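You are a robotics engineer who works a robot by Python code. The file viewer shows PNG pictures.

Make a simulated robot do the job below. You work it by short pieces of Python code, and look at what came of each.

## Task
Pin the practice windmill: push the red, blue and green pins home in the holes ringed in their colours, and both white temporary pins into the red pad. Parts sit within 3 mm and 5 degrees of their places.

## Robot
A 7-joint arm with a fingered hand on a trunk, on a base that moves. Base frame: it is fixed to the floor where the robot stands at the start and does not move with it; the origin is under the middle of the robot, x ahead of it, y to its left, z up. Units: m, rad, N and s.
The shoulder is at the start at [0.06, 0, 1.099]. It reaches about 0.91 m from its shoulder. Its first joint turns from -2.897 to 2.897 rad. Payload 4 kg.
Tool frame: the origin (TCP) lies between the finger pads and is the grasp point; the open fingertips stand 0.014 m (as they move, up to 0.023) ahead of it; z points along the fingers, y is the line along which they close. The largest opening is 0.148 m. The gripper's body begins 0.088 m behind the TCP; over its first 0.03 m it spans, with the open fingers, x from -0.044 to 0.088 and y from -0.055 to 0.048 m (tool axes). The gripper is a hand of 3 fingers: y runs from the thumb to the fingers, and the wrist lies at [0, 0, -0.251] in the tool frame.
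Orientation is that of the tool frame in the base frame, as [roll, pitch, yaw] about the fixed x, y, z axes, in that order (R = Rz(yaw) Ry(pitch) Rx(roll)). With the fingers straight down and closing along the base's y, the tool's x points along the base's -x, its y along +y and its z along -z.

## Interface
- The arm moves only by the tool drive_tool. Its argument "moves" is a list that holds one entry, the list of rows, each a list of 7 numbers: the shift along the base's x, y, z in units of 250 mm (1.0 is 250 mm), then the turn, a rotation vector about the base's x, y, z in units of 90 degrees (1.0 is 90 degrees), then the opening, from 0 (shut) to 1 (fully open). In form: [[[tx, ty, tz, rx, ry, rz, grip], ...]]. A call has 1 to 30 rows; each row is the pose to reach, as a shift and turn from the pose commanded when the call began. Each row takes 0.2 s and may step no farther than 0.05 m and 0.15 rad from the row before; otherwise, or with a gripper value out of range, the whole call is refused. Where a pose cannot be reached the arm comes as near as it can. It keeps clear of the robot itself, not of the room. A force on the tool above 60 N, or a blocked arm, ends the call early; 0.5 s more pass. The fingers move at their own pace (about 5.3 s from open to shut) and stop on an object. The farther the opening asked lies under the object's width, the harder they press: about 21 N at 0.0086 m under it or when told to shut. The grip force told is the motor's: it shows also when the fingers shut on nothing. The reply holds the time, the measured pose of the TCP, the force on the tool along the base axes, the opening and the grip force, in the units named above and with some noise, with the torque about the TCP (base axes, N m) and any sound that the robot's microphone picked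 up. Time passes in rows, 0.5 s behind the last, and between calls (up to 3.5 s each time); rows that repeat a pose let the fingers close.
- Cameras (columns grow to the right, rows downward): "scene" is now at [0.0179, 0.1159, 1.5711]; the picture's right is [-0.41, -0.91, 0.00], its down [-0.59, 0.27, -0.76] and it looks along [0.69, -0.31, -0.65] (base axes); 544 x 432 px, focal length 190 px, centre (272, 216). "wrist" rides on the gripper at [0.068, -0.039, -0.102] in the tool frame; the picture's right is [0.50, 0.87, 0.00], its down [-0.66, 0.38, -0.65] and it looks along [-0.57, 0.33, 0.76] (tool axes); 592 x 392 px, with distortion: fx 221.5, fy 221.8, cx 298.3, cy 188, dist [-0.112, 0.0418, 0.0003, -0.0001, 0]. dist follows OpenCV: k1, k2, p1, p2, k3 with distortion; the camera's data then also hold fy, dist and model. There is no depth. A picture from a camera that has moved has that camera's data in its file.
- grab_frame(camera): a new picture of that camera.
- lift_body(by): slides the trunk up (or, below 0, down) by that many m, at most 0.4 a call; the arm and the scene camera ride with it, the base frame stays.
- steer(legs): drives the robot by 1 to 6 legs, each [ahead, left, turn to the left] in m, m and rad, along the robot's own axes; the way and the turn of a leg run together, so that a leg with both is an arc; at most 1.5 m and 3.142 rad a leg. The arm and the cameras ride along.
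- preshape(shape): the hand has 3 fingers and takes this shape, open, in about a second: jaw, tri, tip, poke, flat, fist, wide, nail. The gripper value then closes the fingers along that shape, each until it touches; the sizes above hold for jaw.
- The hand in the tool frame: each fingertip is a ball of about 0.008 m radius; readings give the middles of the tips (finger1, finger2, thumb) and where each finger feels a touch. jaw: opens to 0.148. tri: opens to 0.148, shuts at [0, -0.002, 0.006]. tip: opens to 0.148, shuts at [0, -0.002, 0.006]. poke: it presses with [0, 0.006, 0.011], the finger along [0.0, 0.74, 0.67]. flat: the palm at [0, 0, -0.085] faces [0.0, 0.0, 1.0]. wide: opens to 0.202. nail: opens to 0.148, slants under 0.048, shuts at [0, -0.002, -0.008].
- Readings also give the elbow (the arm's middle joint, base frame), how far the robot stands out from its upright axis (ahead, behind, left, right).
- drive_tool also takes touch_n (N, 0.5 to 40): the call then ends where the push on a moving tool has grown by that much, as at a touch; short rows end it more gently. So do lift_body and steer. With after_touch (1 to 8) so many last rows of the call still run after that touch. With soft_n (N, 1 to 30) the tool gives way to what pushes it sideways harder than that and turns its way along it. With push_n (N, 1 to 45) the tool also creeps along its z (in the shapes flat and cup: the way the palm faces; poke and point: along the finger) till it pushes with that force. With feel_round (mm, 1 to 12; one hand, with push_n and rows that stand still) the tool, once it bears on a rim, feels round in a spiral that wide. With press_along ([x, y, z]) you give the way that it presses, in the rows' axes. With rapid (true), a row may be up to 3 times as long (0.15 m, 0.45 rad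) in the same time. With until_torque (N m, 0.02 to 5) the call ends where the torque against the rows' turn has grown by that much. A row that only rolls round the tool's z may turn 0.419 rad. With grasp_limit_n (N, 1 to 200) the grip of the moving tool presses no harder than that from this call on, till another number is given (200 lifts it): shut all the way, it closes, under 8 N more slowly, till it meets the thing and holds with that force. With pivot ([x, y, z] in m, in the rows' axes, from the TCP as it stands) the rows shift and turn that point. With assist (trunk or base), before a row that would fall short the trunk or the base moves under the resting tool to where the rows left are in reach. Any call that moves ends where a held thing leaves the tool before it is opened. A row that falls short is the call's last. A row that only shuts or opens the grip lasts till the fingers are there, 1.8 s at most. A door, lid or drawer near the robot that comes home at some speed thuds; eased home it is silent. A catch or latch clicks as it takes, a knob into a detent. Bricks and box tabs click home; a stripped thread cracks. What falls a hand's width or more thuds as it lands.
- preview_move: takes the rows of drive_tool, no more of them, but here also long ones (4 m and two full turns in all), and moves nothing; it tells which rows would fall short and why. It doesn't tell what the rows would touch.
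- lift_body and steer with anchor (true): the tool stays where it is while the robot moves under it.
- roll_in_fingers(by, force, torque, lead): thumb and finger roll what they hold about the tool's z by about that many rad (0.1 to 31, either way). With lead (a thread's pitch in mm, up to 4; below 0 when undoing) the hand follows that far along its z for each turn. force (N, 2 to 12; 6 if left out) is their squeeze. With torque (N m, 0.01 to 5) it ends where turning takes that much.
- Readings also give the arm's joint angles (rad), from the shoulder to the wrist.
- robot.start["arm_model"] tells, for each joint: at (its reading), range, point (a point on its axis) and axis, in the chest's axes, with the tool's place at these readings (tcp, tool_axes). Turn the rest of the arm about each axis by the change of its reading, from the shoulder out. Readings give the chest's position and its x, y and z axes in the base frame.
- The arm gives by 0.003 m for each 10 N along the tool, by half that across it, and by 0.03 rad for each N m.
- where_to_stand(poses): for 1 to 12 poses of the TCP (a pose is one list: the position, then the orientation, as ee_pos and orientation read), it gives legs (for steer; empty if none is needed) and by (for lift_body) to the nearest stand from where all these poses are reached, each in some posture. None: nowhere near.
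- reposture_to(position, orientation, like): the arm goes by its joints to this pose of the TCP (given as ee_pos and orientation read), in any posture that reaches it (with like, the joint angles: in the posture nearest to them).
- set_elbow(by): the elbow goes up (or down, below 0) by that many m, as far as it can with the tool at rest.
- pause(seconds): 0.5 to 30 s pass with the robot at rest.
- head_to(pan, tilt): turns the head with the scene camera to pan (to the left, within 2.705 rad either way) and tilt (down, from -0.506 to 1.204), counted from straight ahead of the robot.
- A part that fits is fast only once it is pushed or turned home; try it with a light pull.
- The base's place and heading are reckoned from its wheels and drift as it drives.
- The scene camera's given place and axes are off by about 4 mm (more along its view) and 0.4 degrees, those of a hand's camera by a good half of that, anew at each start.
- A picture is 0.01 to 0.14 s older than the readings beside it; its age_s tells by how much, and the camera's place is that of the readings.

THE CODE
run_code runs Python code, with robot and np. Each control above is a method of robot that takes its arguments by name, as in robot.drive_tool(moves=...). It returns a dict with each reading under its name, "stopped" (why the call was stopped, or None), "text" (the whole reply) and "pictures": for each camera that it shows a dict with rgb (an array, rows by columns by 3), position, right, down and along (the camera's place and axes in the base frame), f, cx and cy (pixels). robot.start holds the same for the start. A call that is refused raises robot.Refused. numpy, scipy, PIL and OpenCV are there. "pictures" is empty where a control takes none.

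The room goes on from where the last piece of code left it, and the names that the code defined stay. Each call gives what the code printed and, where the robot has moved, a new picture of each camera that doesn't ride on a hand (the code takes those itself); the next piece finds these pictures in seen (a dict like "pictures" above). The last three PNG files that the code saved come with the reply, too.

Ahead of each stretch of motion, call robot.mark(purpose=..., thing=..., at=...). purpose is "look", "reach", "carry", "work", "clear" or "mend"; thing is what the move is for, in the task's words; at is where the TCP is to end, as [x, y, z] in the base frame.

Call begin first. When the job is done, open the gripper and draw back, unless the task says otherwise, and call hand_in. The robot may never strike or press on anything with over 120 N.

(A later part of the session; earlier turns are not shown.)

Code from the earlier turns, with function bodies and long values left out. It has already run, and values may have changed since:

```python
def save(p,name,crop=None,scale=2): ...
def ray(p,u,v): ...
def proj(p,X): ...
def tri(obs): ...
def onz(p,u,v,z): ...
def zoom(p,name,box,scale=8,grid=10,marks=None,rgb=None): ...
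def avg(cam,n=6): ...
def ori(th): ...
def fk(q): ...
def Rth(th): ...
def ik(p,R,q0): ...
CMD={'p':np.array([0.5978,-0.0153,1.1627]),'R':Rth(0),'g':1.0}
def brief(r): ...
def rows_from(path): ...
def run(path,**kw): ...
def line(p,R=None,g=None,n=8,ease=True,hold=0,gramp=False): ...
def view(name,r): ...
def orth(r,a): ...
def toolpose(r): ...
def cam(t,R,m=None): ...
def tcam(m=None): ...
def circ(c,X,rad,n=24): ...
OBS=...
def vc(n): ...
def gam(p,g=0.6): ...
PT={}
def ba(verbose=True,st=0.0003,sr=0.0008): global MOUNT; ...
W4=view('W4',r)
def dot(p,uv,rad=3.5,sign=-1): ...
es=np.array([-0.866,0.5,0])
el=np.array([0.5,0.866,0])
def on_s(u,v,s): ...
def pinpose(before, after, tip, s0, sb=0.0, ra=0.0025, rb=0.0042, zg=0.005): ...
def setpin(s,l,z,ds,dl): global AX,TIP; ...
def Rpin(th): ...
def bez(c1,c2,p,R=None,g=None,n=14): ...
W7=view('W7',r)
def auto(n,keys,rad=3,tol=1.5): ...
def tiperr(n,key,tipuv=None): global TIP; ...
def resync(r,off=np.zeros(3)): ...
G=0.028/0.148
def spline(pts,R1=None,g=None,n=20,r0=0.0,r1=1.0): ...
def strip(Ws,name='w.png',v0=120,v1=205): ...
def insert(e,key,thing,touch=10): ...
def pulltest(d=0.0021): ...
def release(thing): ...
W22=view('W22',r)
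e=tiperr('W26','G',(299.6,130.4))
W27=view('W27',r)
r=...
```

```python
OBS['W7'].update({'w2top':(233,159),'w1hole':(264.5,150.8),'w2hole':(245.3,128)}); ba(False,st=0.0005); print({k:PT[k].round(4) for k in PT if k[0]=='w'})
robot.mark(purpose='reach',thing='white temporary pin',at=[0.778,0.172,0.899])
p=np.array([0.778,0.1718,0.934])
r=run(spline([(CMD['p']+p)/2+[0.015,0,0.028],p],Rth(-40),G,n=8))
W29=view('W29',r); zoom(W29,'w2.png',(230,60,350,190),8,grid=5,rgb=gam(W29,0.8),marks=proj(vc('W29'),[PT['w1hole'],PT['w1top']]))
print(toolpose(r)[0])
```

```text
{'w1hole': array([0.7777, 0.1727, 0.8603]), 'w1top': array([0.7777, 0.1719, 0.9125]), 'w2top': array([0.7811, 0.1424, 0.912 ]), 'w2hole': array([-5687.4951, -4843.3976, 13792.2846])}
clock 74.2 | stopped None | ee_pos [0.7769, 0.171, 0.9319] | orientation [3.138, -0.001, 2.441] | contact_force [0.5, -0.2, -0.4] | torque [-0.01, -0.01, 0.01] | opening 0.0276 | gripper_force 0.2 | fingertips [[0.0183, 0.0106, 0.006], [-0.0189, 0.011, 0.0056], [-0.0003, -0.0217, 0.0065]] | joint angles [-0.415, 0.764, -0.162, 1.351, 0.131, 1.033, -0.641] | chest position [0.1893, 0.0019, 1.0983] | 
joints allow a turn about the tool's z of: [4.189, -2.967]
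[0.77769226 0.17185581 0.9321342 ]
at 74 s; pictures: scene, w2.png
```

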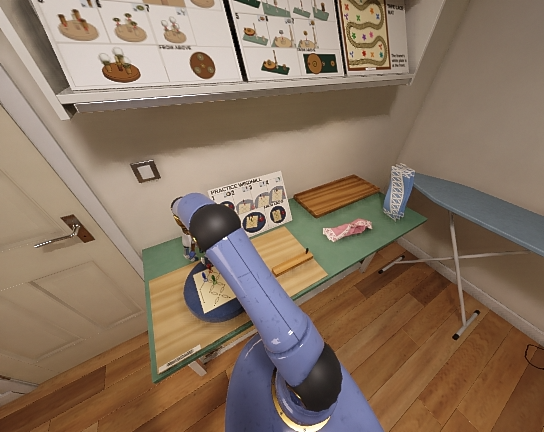

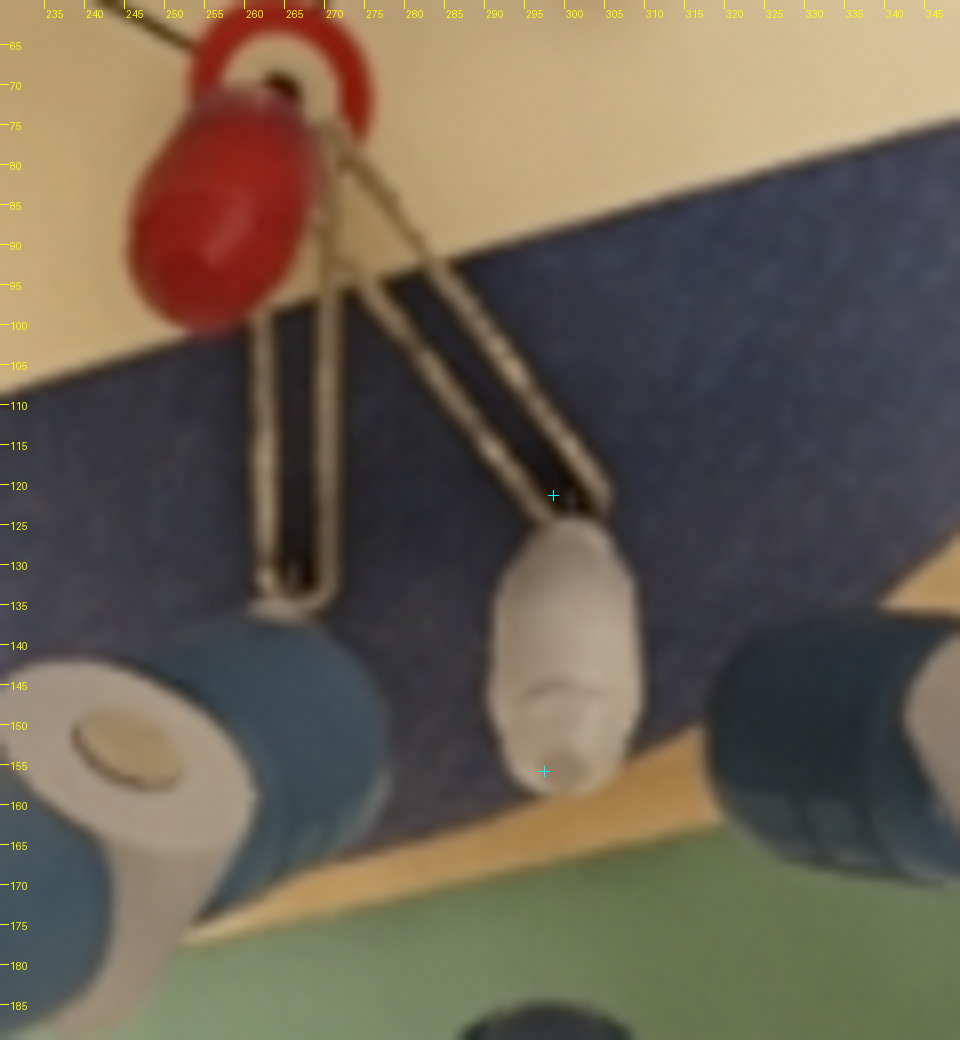

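```python
OBS['W29']={'w1top':(299.9,155.8),'w1hole':(300.7,121.3),'w2hole':(266.2,130.3),'R':(264.5,70.8)}
t,R=toolpose(r); H=onz(vc('W29'),300.7,121.3,0.8597); K=onz(vc('W29'),299.9,155.8,0.9123); print(H,K)
M=0.35*H+0.65*K
p=M-Rth(-40)@np.array([0.0002,0.0005,0])-(t-CMD['p']); p[2]=0.9005; print(p)
assert np.linalg.norm((p-CMD['p'])[:2])<0.004
r=run(line(p,n=5))
W30=view('W30',r); strip([W4,W22,W30]); print(toolpose(r)[0]); save(W30,'w2.png')
```

```text
[0.77809868 0.17427113 0.8597    ] [0.77797625 0.17336311 0.9123    ]
[0.77815865 0.17311352 0.9005    ]
clock 75.6 | stopped None | ee_pos [0.7779, 0.1735, 0.8991] | orientation [3.14, 0.001, 2.44] | contact_force [0.1, 0.1, 0.0] | torque [0.04, -0.01, -0.01] | opening 0.0276 | gripper_force 0.1 | fingertips [[0.0183, 0.0106, 0.006], [-0.0189, 0.011, 0.0056], [-0.0003, -0.0217, 0.0065]] | joint angles [-0.412, 0.813, -0.154, 1.374, 0.134, 0.962, -0.642] | chest position [0.1892, 0.0019, 1.0983] | 
joints allow a turn about the tool's z of: [4.189, -2.967]
[0.77735881 0.17186166 0.89813012]
at 76 s; pictures: scene, w.png, w2.png
```

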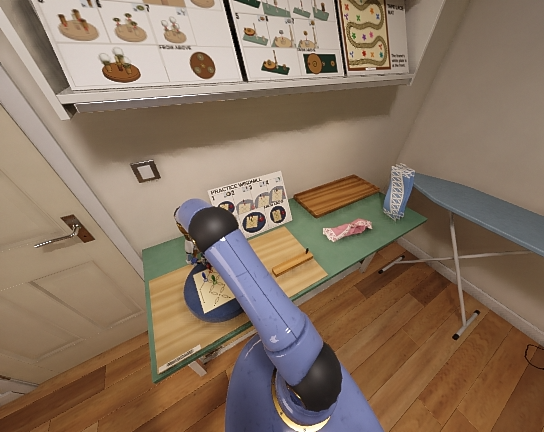

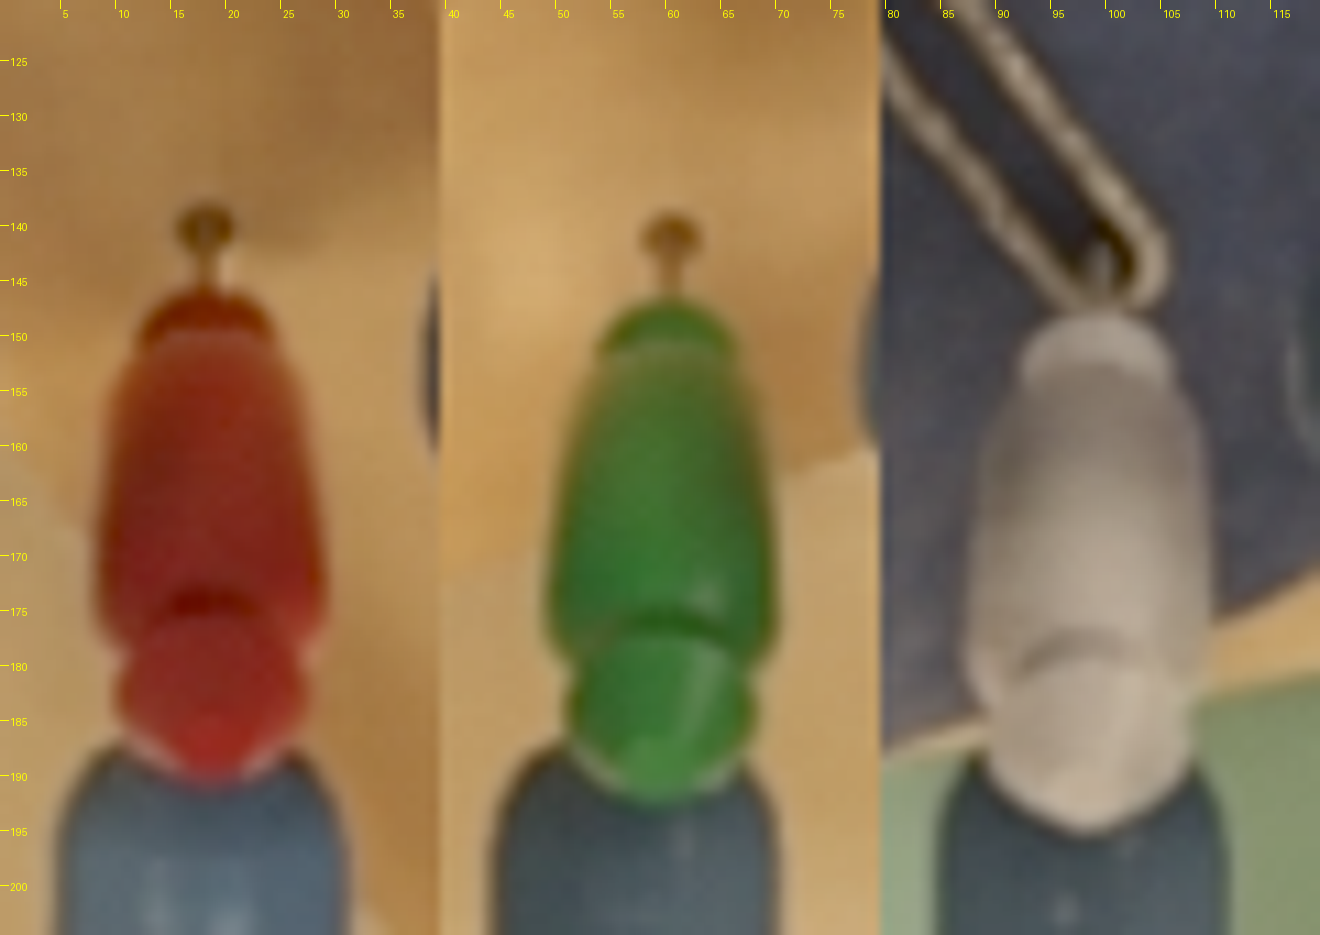

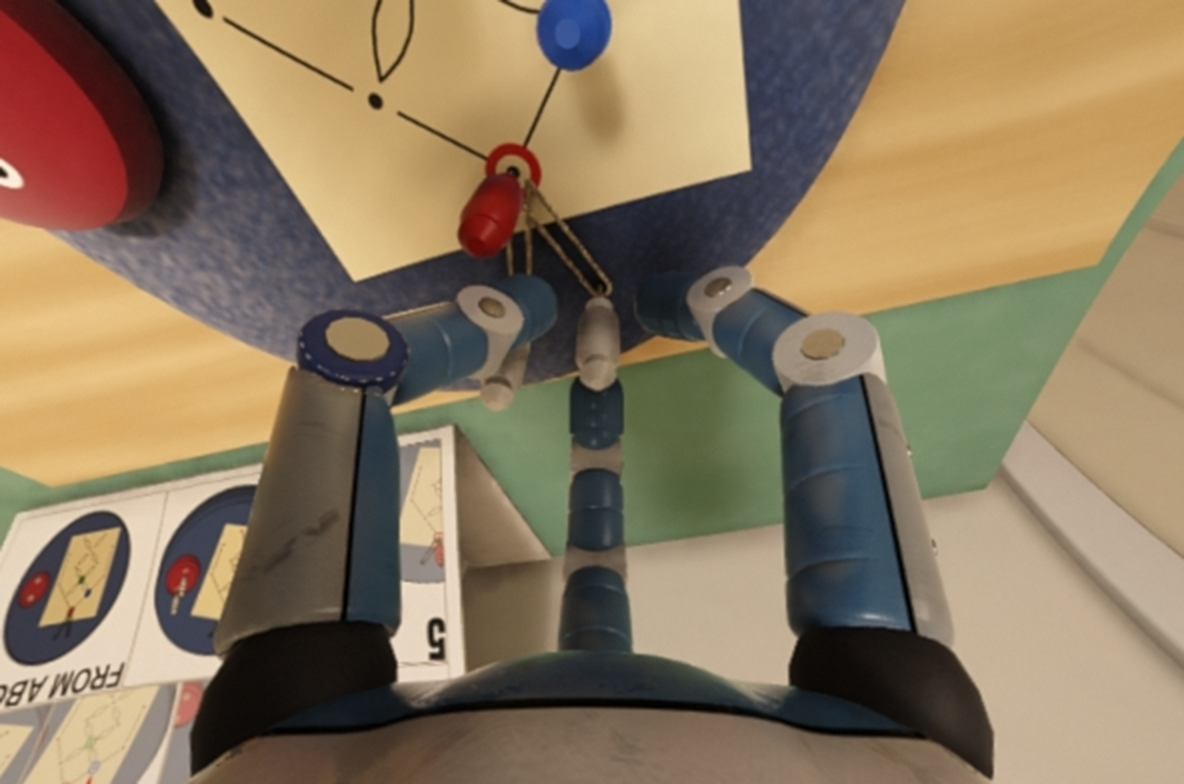

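```python
r=run(line(CMD['p'],g=0.0,n=1,hold=1))
assert 0.006<r['opening']<0.013 and len(r.get('touch',[]))==3
W31=view('W31',r); off=toolpose(r)[0]-CMD['p']
robot.mark(purpose='work',thing='white temporary pin',at=[float(x) for x in CMD['p']+[0,0,0.028]])
p0=CMD['p'].copy()
r=run([(p0+[0,0,d/1000],CMD['R'],0.0) for d in(1.5,3.5,6,9,13,18,23,28)],touch_n=18); resync(r,off)
W32=view('W32',r); strip([W30,W31,W32]); print(toolpose(r)[0])
```

```text
clock 77.0 | stopped None | ee_pos [0.7781, 0.1736, 0.8992] | orientation [3.138, 0.001, 2.443] | contact_force [-0.5, 0.6, 0.1] | torque [-0.01, -0.02, -0.01] | opening 0.0076 | gripper_force 21.6 | fingertips [[0.0101, 0.0066, 0.0043], [-0.0089, 0.0056, 0.0054], [0.0003, -0.0107, 0.0047]] | joint angles [-0.412, 0.812, -0.154, 1.374, 0.134, 0.962, -0.642] | chest position [0.1894, 0.002, 1.0983] | 
mean force: [0.07, 0.13, 0.29]
touch: [[0.0054, 0.0022, 0.0059], [-0.0054, 0.0032, 0.0068], [0.0006, -0.0055, 0.0051]]
joints allow a turn about the tool's z of: [4.189, -2.967]
clock 79.0 | stopped None | ee_pos [0.7776, 0.1734, 0.926] | orientation [3.138, 0.003, 2.443] | contact_force [0.9, -0.7, 0.0] | torque [-0.01, 0.0, 0.0] | opening 0.0082 | gripper_force 21.3 | fingertips [[0.0101, 0.0066, 0.0043], [-0.0086, 0.0063, 0.0059], [0.0003, -0.0107, 0.0047]] | joint angles [-0.412, 0.771, -0.155, 1.354, 0.126, 1.021, -0.637] | chest position [0.1892, 0.002, 1.0983] | 
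touch: [[0.0052, 0.0031, 0.0055], [-0.0045, 0.0032, 0.0059], [0.0005, -0.0059, 0.0047]]
joints allow a turn about the tool's z of: [4.189, -2.967]
[0.77803033 0.17242456 0.92712764]
at 79 s; pictures: scene, w.png
```

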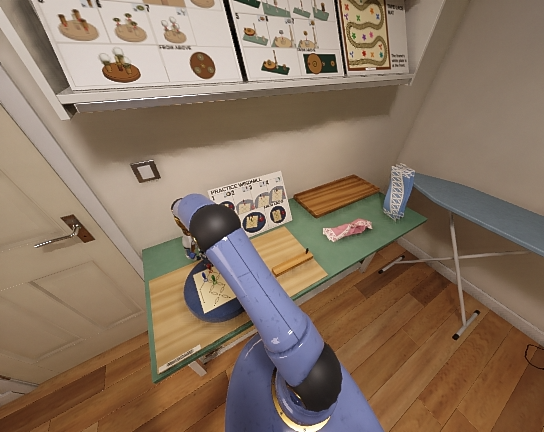

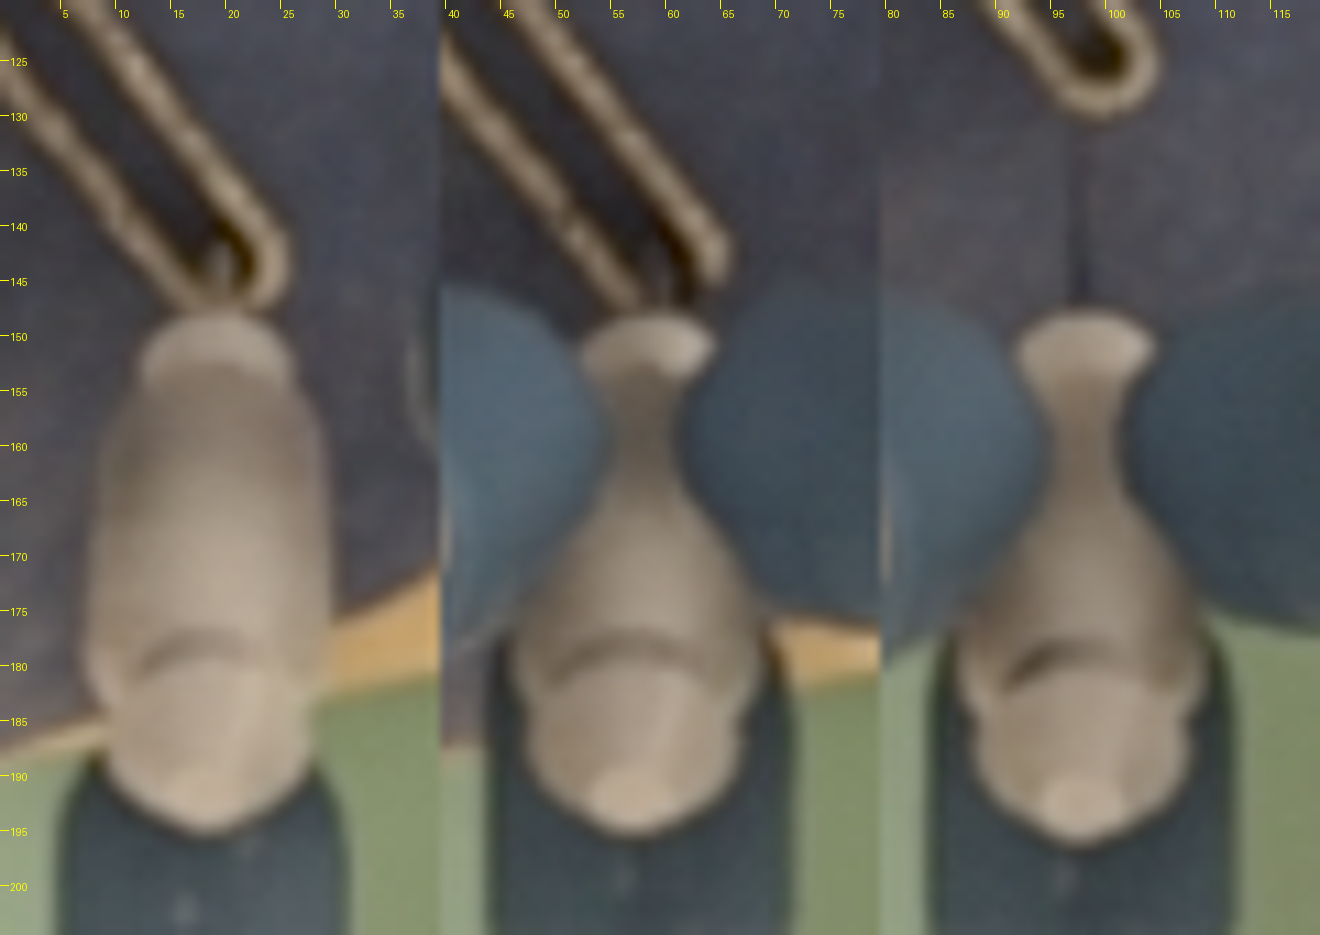

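```python
t,R=toolpose(W30['r']); hb=R.T@(onz(vc('W30'),300,142.5,0.8597)-t); print('before s,l,z',hb@es,hb@el,hb[2])
T,a=pinpose((195.2,147.8),(196.0,147.9),(297.6,129.9),0.0001,sb=hb@es)
K=on_s(297.9,187,0.0); dl=np.degrees(np.arctan((T-K)@el/(T-K)[2])); print(dl)
setpin(T@es*1e3,T@el*1e3,T[2]*1e3,np.degrees(a),dl)
R=Rpin(-40); p=PT['pad1']+[0,0,0.022]-R@TIP; print(p,R@AX)
robot.mark(purpose='carry',thing='white temporary pin',at=[float(x) for x in p-[0,0,0.04]])
path=spline([CMD['p']+[0,0,0.065],p+[0.015,0.02,0.045],p],R,n=14)
print(np.array([x[0] for x in path]).round(3))
r=run(path)
W33=view('W33',r); save(W33,'w.png'); zoom(W33,'w2.png',(270,100,330,200),11,grid=5,marks=[proj(tcam(),TIP)],rgb=gam(W33))
auto('W33',['pad1','pad2']+['d%d'%i for i in range(1,9)],3.7,tol=2.5)
```

```text
before s,l,z 0.0006791905448348967 0.0016045461277484653 0.038432075181855034
s0 0.0001 zA,zB -14.0 24.0 tilt deg -0.19 slide -1.19 len 72.0 needle 34.1 s at 40 -0.02 tip s,l,z [-0.07 -0.21 56.84]
-0.4685718445287142
[0.67049488 0.0235487  0.96076317] [ 0.  0. -1.]
[[0.778 0.173 0.931]
 [0.778 0.173 0.94 ]
 [0.776 0.17  0.954]
 [0.771 0.163 0.971]
 [0.761 0.149 0.986]
 [0.748 0.13  0.995]
 [0.732 0.109 1.   ]
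 [0.717 0.088 1.   ]
 [0.702 0.067 0.997]
 [0.69  0.05  0.99 ]
 [0.68  0.037 0.981]
 [0.674 0.029 0.971]
 [0.671 0.025 0.963]
 [0.67  0.024 0.961]]
clock 82.3 | stopped None | ee_pos [0.6694, 0.0225, 0.9601] | orientation [3.138, 0.001, 2.443] | contact_force [-0.5, -0.3, -0.6] | torque [0.01, -0.03, -0.02] | opening 0.0082 | gripper_force 20.6 | fingertips [[0.0101, 0.0066, 0.0043], [-0.0086, 0.0063, 0.0059], [0.0003, -0.0107, 0.0047]] | joint angles [-0.243, 0.375, -0.227, 1.936, 0.112, 0.84, -0.915] | chest position [0.1893, 0.0019, 1.098] | 
touch: [[0.0045, 0.0032, 0.0058], [-0.0048, 0.0036, 0.0063], [-0.0003, -0.0066, 0.0049]]
joints allow a turn about the tool's z of: [4.712, -3.142]
pad1 [ 0.2 -0.6] True; pad2 [ 4.2 -2.3] False; d1 [ 0.3 -0.8] True; d2 [ 0.3 -0.5] True; d3 [ 0.4 -0.6] True; d4 [ 0.4 -0.8] True; d5 [ 0.7 -1.3] True; d6 [ 0.9 -1.1] True; d7 [ 1. -1.] True;
at 82 s; pictures: scene, w.png, w2.png
```

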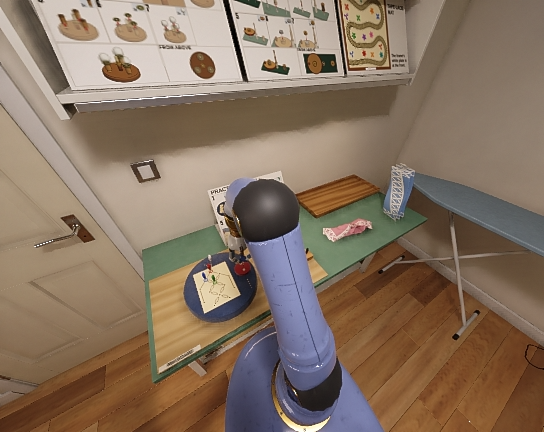

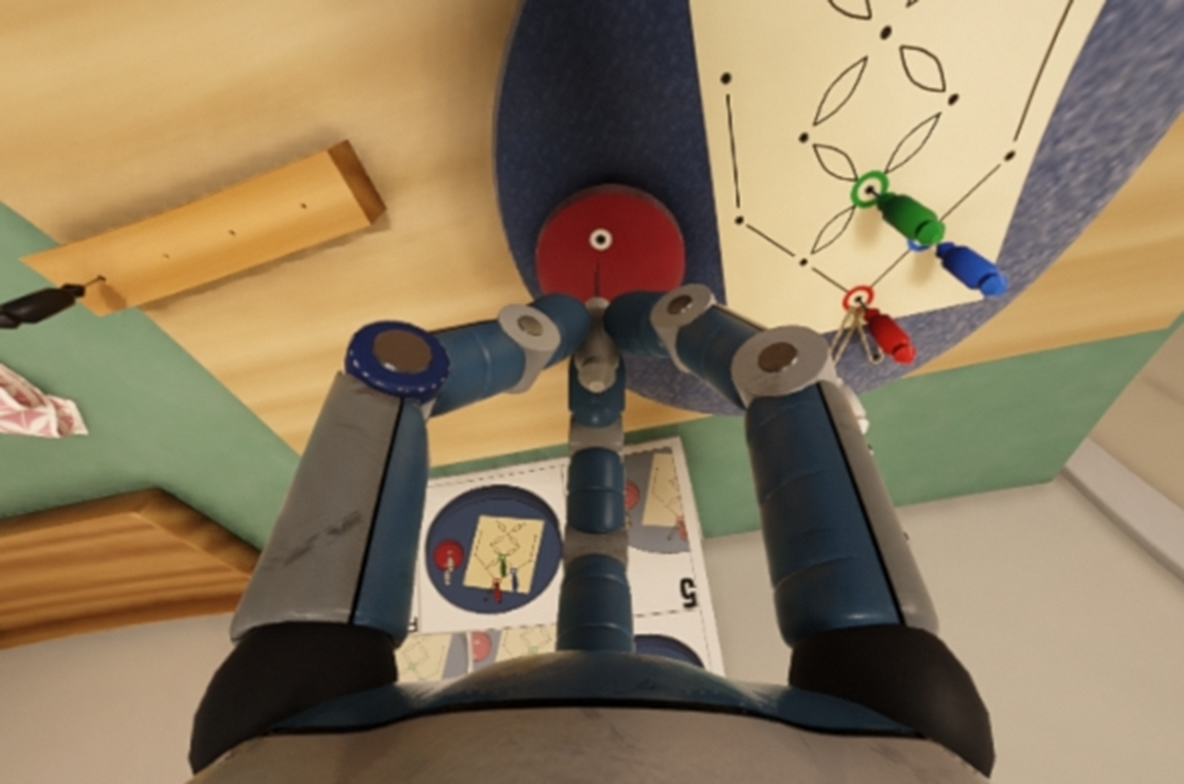

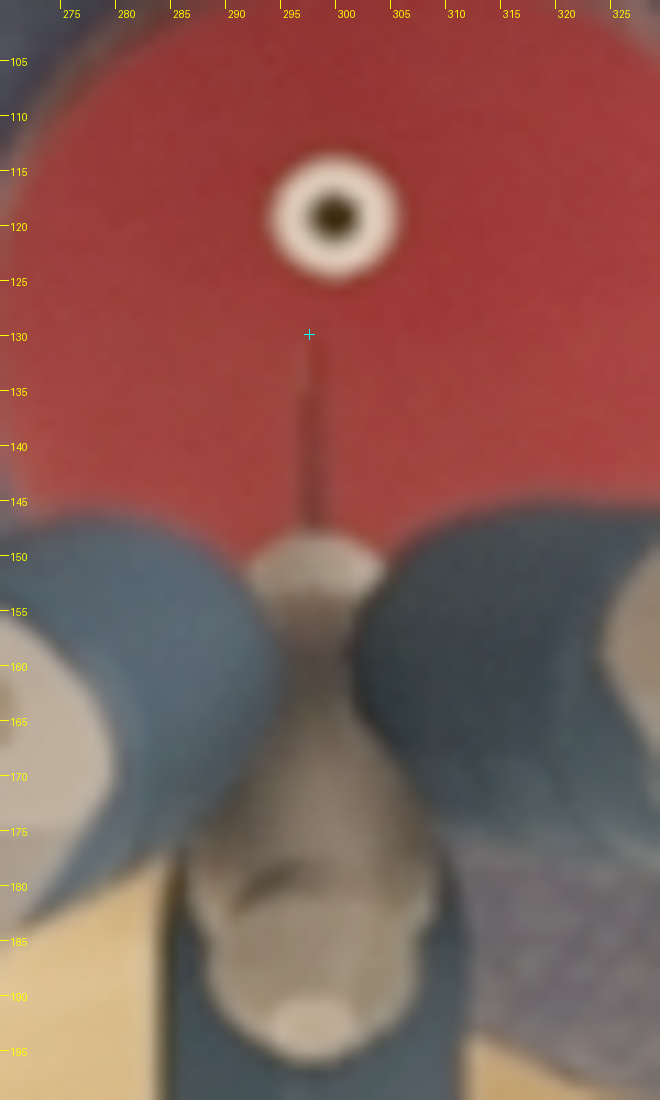

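```python
ba(False,st=0.0005); print({k:PT[k].round(4) for k in PT if k[0] in 'wp'})
setpin(-0.4,0.2,55.4,-0.5,0.0)
e=tiperr('W33','pad1',(298.1,130.3))
r=run(line(CMD['p']+e+[0,0,0.0035],n=4))
W34=view('W34',r); zoom(W34,'w2.png',(270,105,330,165),16,grid=5,marks=[proj(tcam(),TIP)],rgb=gam(W34,0.8))
```

```text
{'pad1': array([0.6707, 0.0239, 0.8819]), 'pad2': array([0.7043, 0.0274, 0.8818]), 'w1hole': array([0.7782, 0.173 , 0.8597]), 'w1top': array([0.778 , 0.1722, 0.9123]), 'w2top': array([0.7813, 0.1425, 0.9118]), 'w2hole': array([0.7806, 0.1433, 0.8617])}
TIP [ 0.41 -0.02 55.38] hole-tip mm [  0.98   1.29 -22.2 ] axis [-0.006  0.003 -1.   ] fk-cmd [-1.   -1.1  -1.33]
clock 83.5 | stopped None | ee_pos [0.6704, 0.0218, 0.9394] | orientation [3.131, 0.0, 2.441] | contact_force [0.0, -0.8, 0.2] | torque [-0.04, 0.01, -0.02] | opening 0.0082 | gripper_force 21.0 | fingertips [[0.0101, 0.0066, 0.0043], [-0.0086, 0.0063, 0.0059], [0.0003, -0.0107, 0.0047]] | joint angles [-0.229, 0.41, -0.215, 1.953, 0.133, 0.784, -0.932] | chest position [0.1892, 0.0019, 1.098] | 
touch: [[0.0048, 0.0026, 0.0063], [-0.0048, 0.0037, 0.006], [-0.001, -0.0063, 0.0053]]
joints allow a turn about the tool's z of: [4.712, -3.142]
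at 84 s; pictures: scene, w2.png
```

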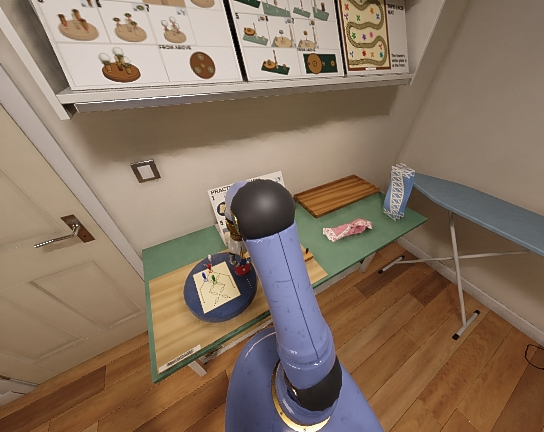

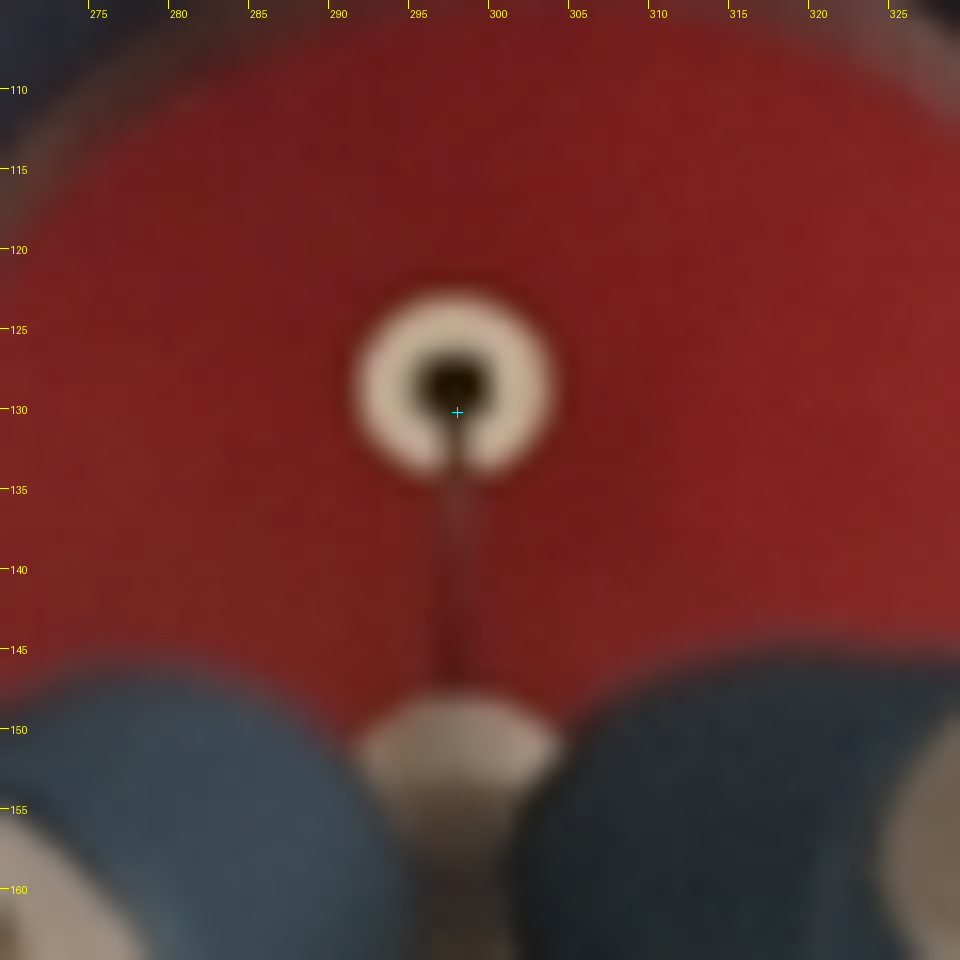

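```python
OBS['W34']={'pad1':(297.85,128.6)}
e=tiperr('W34','pad1',(298.0,130.3))
r=insert(e,'pad1','white temporary pin')
W35=view('W35',r); zoom(W35,'w2.png',(265,115,335,205),11,grid=5,rgb=gam(W35))
```

```text
TIP [ 0.37 -0.09 55.38] hole-tip mm [ 0.03 -0.11 -3.01] axis [-0.002  0.011 -1.   ] fk-cmd [-0.45 -1.71 -1.82]
clock 85.3 | stopped None | ee_pos [0.6716, 0.024, 0.9299] | orientation [3.131, -0.002, 2.441] | contact_force [-0.8, -0.1, 0.8] | torque [0.0, 0.05, 0.0] | opening 0.0081 | gripper_force 21.1 | fingertips [[0.0084, 0.0058, 0.0046], [-0.0087, 0.0053, 0.0055], [0.0003, -0.0107, 0.0047]] | joint angles [-0.223, 0.429, -0.209, 1.958, 0.14, 0.761, -0.937] | chest position [0.1892, 0.002, 1.0981] | 
touch: [[0.0051, 0.004, 0.006], [-0.0053, 0.003, 0.0051], [-0.0003, -0.0067, 0.0055]]
joints allow a turn about the tool's z of: [4.712, -3.142]
clock 88.4 | stopped stopped in row 13: the force on the tool changed by as much as was asked; the commanded pose now lies on the row's line, as far along as the tool got | ee_pos [0.6693, 0.0232, 0.9189] | orientation [3.131, -0.001, 2.444] | contact_force [0.1, -1.1, 3.1] | torque [0.01, 0.03, -0.01] | opening 0.0084 | gripper_force 20.9 | fingertips [[0.0106, 0.0049, 0.0045], [-0.0087, 0.0057, 0.0048], [0.0003, -0.0107, 0.0047]] | joint angles [-0.218, 0.452, -0.202, 1.967, 0.145, 0.728, -0.942] | chest position [0.1891, 0.0019, 1.098] | 
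touch: [[0.0045, 0.0024, 0.0054], [-0.0048, 0.0026, 0.0051], [-0.0005, -0.0061, 0.0051]]
joints allow a turn about the tool's z of: [4.712, -3.142]
heard: snap
stopped in row 13: the force on the tool changed by as much as was asked; the commanded pose now lies on the row's line, as far along as the tool got
resync [0.67207778 0.02511009 0.91887905]
tip-hole [  0.98404028   0.1677659  -19.23964497]
at 88 s; pictures: scene, w2.png
```

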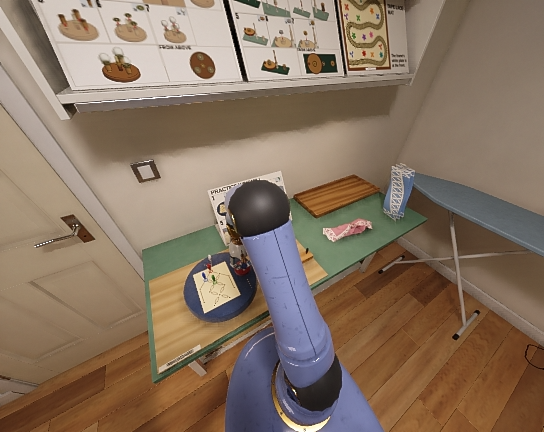

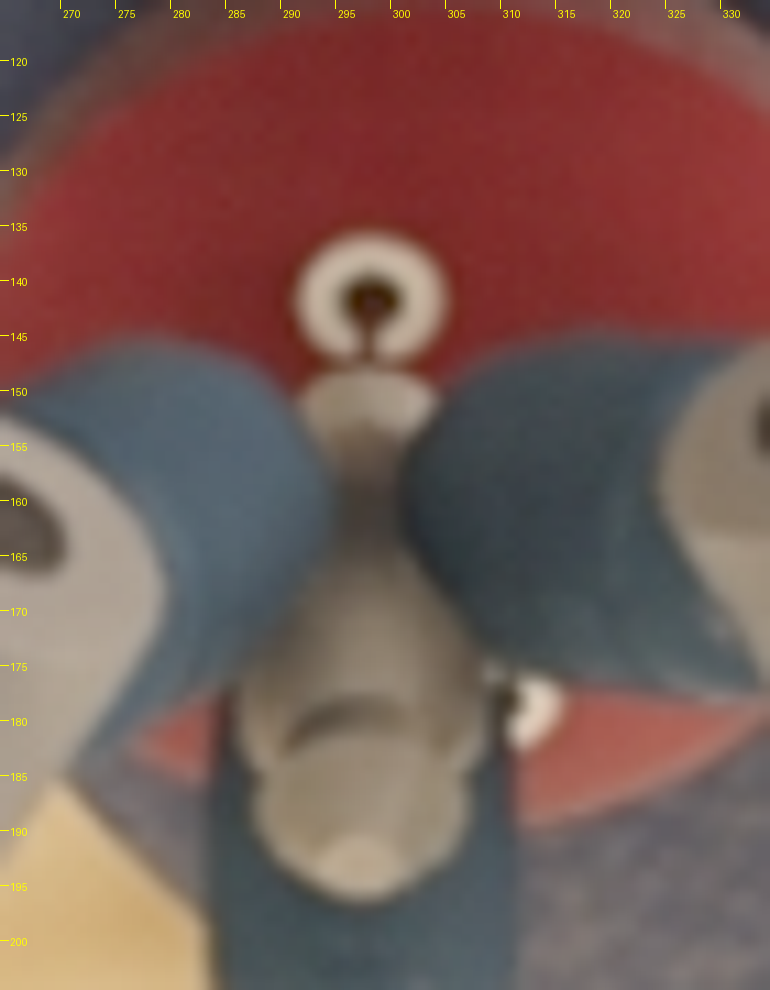

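```python
r,dz=pulltest(0.003)
if r['mean force'][2]<-0.7:
    r=release('white temporary pin')
    W36=view('W36',r); zoom(W36,'w2.png',(255,85,355,185),9,rgb=gam(W36))
    auto('W36',['pad2']+['d%d'%i for i in range(1,9)],3.5,tol=2.2)
```

```text
clock 89.5 | stopped None | ee_pos [0.6706, 0.0245, 0.9211] | orientation [3.131, -0.001, 2.444] | contact_force [0.2, 0.0, -1.7] | torque [-0.01, 0.0, 0.02] | opening 0.0083 | gripper_force 21.0 | fingertips [[0.0106, 0.0049, 0.0045], [-0.0099, 0.0043, 0.0057], [0.0003, -0.0107, 0.0047]] | joint angles [-0.218, 0.447, -0.202, 1.967, 0.143, 0.733, -0.941] | chest position [0.1893, 0.0019, 1.098] | 
mean force: [-0.2, -0.02, -1.94]
touch: [[0.0052, 0.0027, 0.0049], [-0.0053, 0.003, 0.0054], [0.0, -0.0057, 0.0046]]
joints allow a turn about the tool's z of: [4.712, -3.142]
rose mm 2.0722937922121876 mean force [-0.2, -0.02, -1.94]
clock 91.8 | stopped None | ee_pos [0.6707, 0.0227, 0.9637] | orientation [3.131, 0.0, 2.441] | contact_force [0.5, 0.4, -0.5] | torque [-0.02, 0.02, 0.02] | opening 0.0288 | gripper_force 0.1 | fingertips [[0.0195, 0.0109, 0.0064], [-0.0181, 0.011, 0.0061], [-0.0001, -0.0215, 0.0068]] | joint angles [-0.227, 0.367, -0.213, 1.932, 0.113, 0.846, -0.916] | chest position [0.1892, 0.0019, 1.098] | 
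joints allow a turn about the tool's z of: [4.712, -3.142]
pad2 [-0.5 -0.7] True; d1 [-0.5 -0.5] True; d2 [-0.7 -0.6] True; d3 [-0.7 -0.6] True; d4 [-0.7 -0.5] True; d5 [-1.  -0.2] True; d6 [-0.9 -0.5] True; d7 [-1.  -0.5] True;
at 92 s; pictures: scene, w2.png
```

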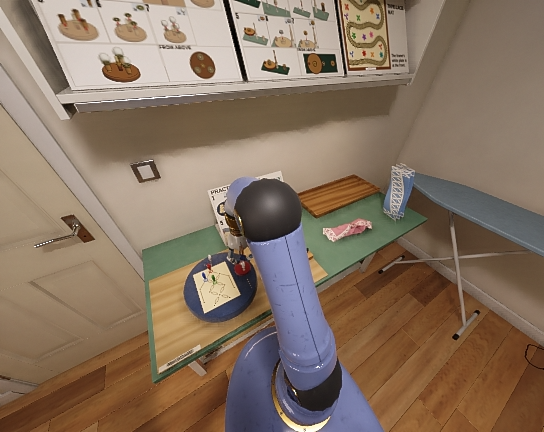

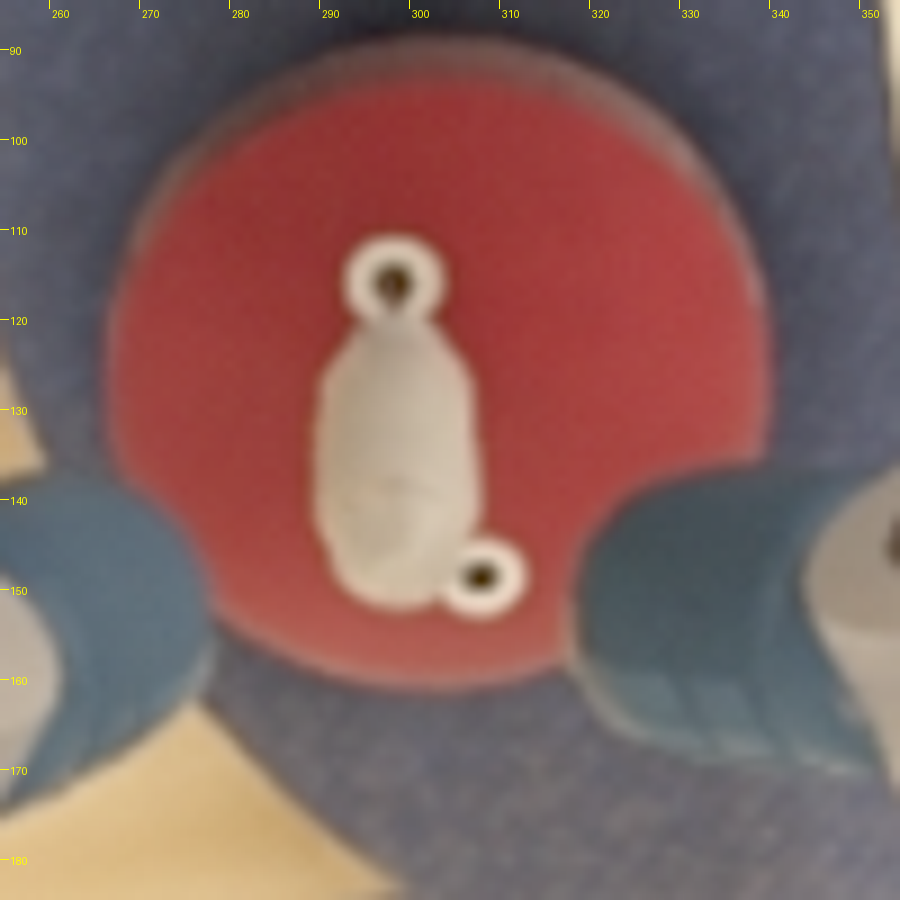

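```python
robot.mark(purpose='reach',thing='second white temporary pin',at=[0.781,0.143,0.899])
p=np.array([0.7816,0.1432,0.934])
r=run(spline([CMD['p']*0.3+p*0.7+[0,0,0.032],p],Rth(-40),G,n=9))
W37=view('W37',r); zoom(W37,'w2.png',(255,70,345,180),9,grid=5,rgb=gam(W37,0.8),marks=proj(vc('W37'),[PT['w2hole'],PT['w2top']]))
print(toolpose(r)[0])
```

```text
clock 94.1 | stopped None | ee_pos [0.7816, 0.1414, 0.9321] | orientation [-3.138, 0.001, 2.443] | contact_force [-0.3, 0.1, -0.1] | torque [-0.02, 0.0, 0.0] | opening 0.0288 | gripper_force 0.0 | fingertips [[0.0195, 0.0109, 0.0064], [-0.0181, 0.011, 0.0061], [-0.0001, -0.0215, 0.0068]] | joint angles [-0.358, 0.752, -0.154, 1.368, 0.12, 1.031, -0.688] | chest position [0.1893, 0.0019, 1.098] | 
joints allow a turn about the tool's z of: [4.189, -2.967]
[0.78205967 0.14181354 0.93242869]
at 94 s; pictures: scene, w2.png
```

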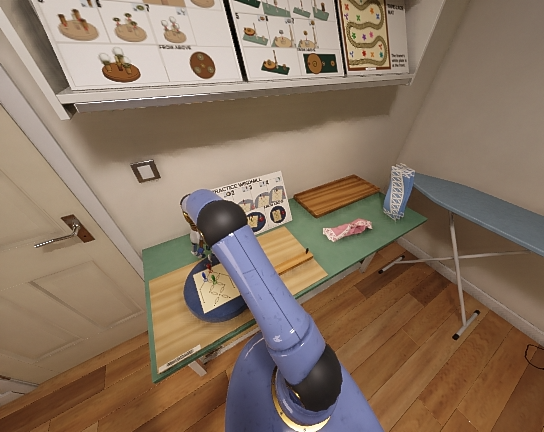

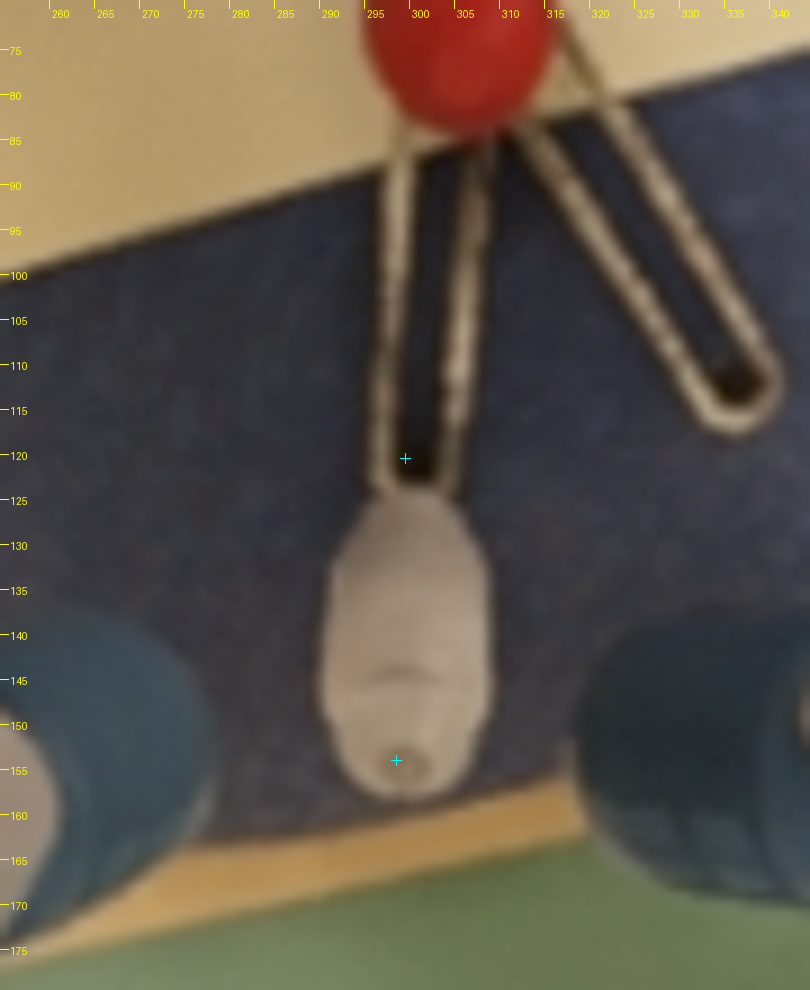

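```python
t,R=toolpose(r); H=onz(vc('W37'),300.5,120.8,0.8597); K=onz(vc('W37'),299.5,154.7,0.9123); print(H,K)
M=0.35*H+0.65*K
p=M-Rth(-40)@np.array([0.0002,0.0003,0])-(t-CMD['p']); p[2]=0.901; print(p)
assert np.linalg.norm((p-CMD['p'])[:2])<0.004
r=run(line(p,n=5))
W38=view('W38',r); strip([W30,W38]); print(toolpose(r)[0])
```

```text
[0.78197219 0.14382908 0.8597    ] [0.78165368 0.14309919 0.9123    ]
[0.78126586 0.14438274 0.901     ]
clock 95.5 | stopped None | ee_pos [0.7802, 0.1431, 0.8985] | orientation [-3.139, 0.001, 2.443] | contact_force [0.0, -0.6, 0.2] | torque [0.06, 0.02, 0.01] | opening 0.0288 | gripper_force 0.1 | fingertips [[0.0195, 0.0109, 0.0064], [-0.0181, 0.011, 0.0061], [-0.0001, -0.0215, 0.0068]] | joint angles [-0.354, 0.798, -0.143, 1.398, 0.124, 0.956, -0.688] | chest position [0.1894, 0.002, 1.098] | 
joints allow a turn about the tool's z of: [4.189, -2.967]
[0.78020617 0.14269435 0.89816067]
at 95 s; pictures: scene, w.png
```

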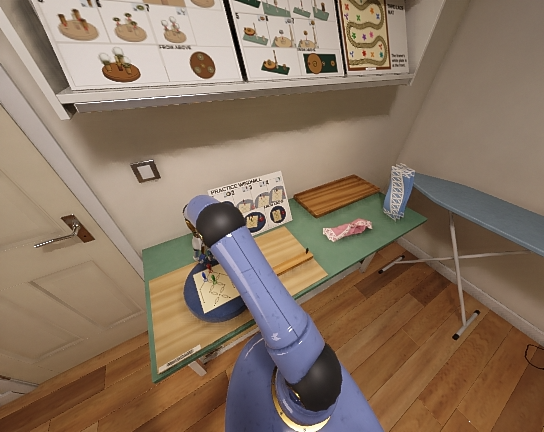

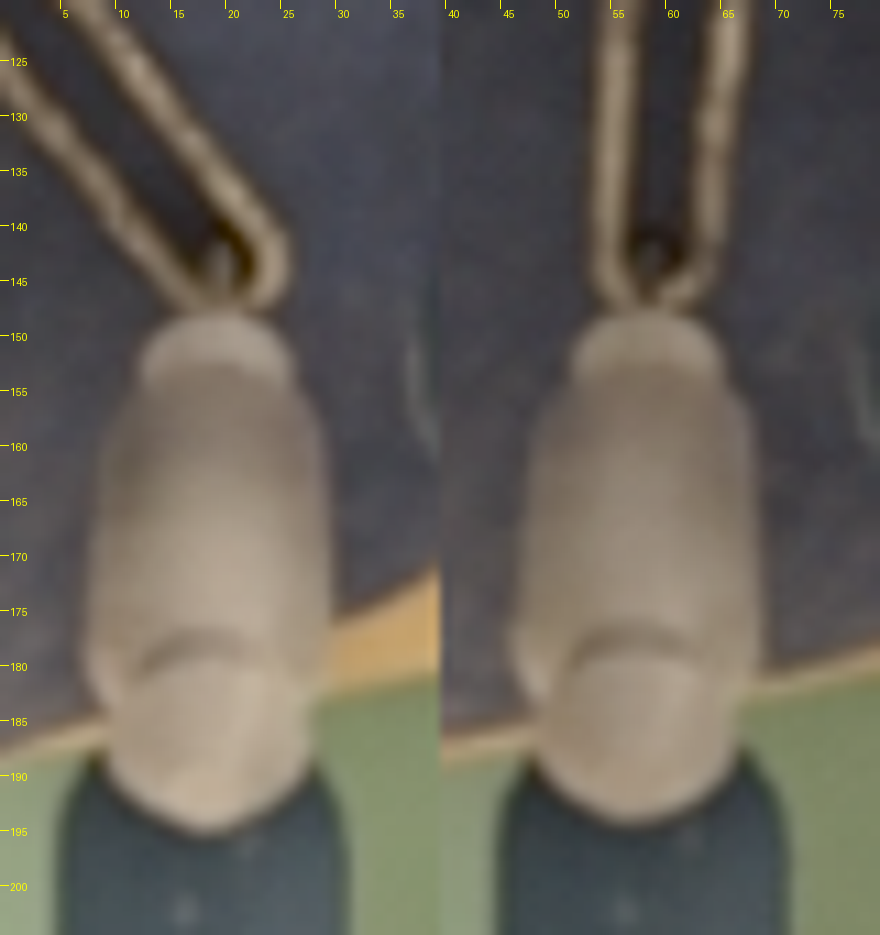

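```python
r=run(line(CMD['p'],g=0.0,n=1,hold=1))
assert 0.006<r['opening']<0.013 and len(r.get('touch',[]))==3
W39=view('W39',r); off=toolpose(r)[0]-CMD['p']
robot.mark(purpose='work',thing='second white temporary pin',at=[float(x) for x in CMD['p']+[0,0,0.028]])
p0=CMD['p'].copy()
r=run([(p0+[0,0,d/1000],CMD['R'],0.0) for d in(1.5,3.5,6,9,13,18,23,28)],touch_n=18); resync(r,off)
W40=view('W40',r); strip([W39,W40,W32]); print(toolpose(r)[0])
```

```text
clock 97.1 | stopped None | ee_pos [0.7802, 0.1431, 0.8986] | orientation [-3.139, 0.003, 2.443] | contact_force [0.9, -0.2, -0.1] | torque [0.01, 0.0, 0.0] | opening 0.0101 | gripper_force 21.7 | fingertips [[0.01, 0.0065, 0.0044], [-0.009, 0.0045, 0.0052], [0.0005, -0.0111, 0.0048]] | joint angles [-0.354, 0.798, -0.143, 1.398, 0.124, 0.955, -0.688] | chest position [0.1894, 0.002, 1.098] | 
mean force: [0.18, 0.03, 0.06]
touch: [[0.0067, 0.0034, 0.0054], [-0.0053, 0.0033, 0.0047], [-0.0005, -0.0056, 0.0048]]
joints allow a turn about the tool's z of: [4.189, -2.967]
clock 99.2 | stopped None | ee_pos [0.7812, 0.143, 0.9276] | orientation [-3.139, 0.001, 2.443] | contact_force [-0.1, -0.3, 0.2] | torque [-0.01, 0.01, 0.01] | opening 0.0101 | gripper_force 20.8 | fingertips [[0.01, 0.0065, 0.0044], [-0.009, 0.0045, 0.0052], [0.0005, -0.0111, 0.0048]] | joint angles [-0.354, 0.756, -0.145, 1.379, 0.115, 1.016, -0.682] | chest position [0.1893, 0.002, 1.098] | 
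touch: [[0.0062, 0.0032, 0.0047], [-0.0046, 0.0034, 0.0056], [0.0009, -0.0058, 0.0048]]
joints allow a turn about the tool's z of: [4.189, -2.967]
[0.78054456 0.14218775 0.92669589]
at 99 s; pictures: scene, w.png
```

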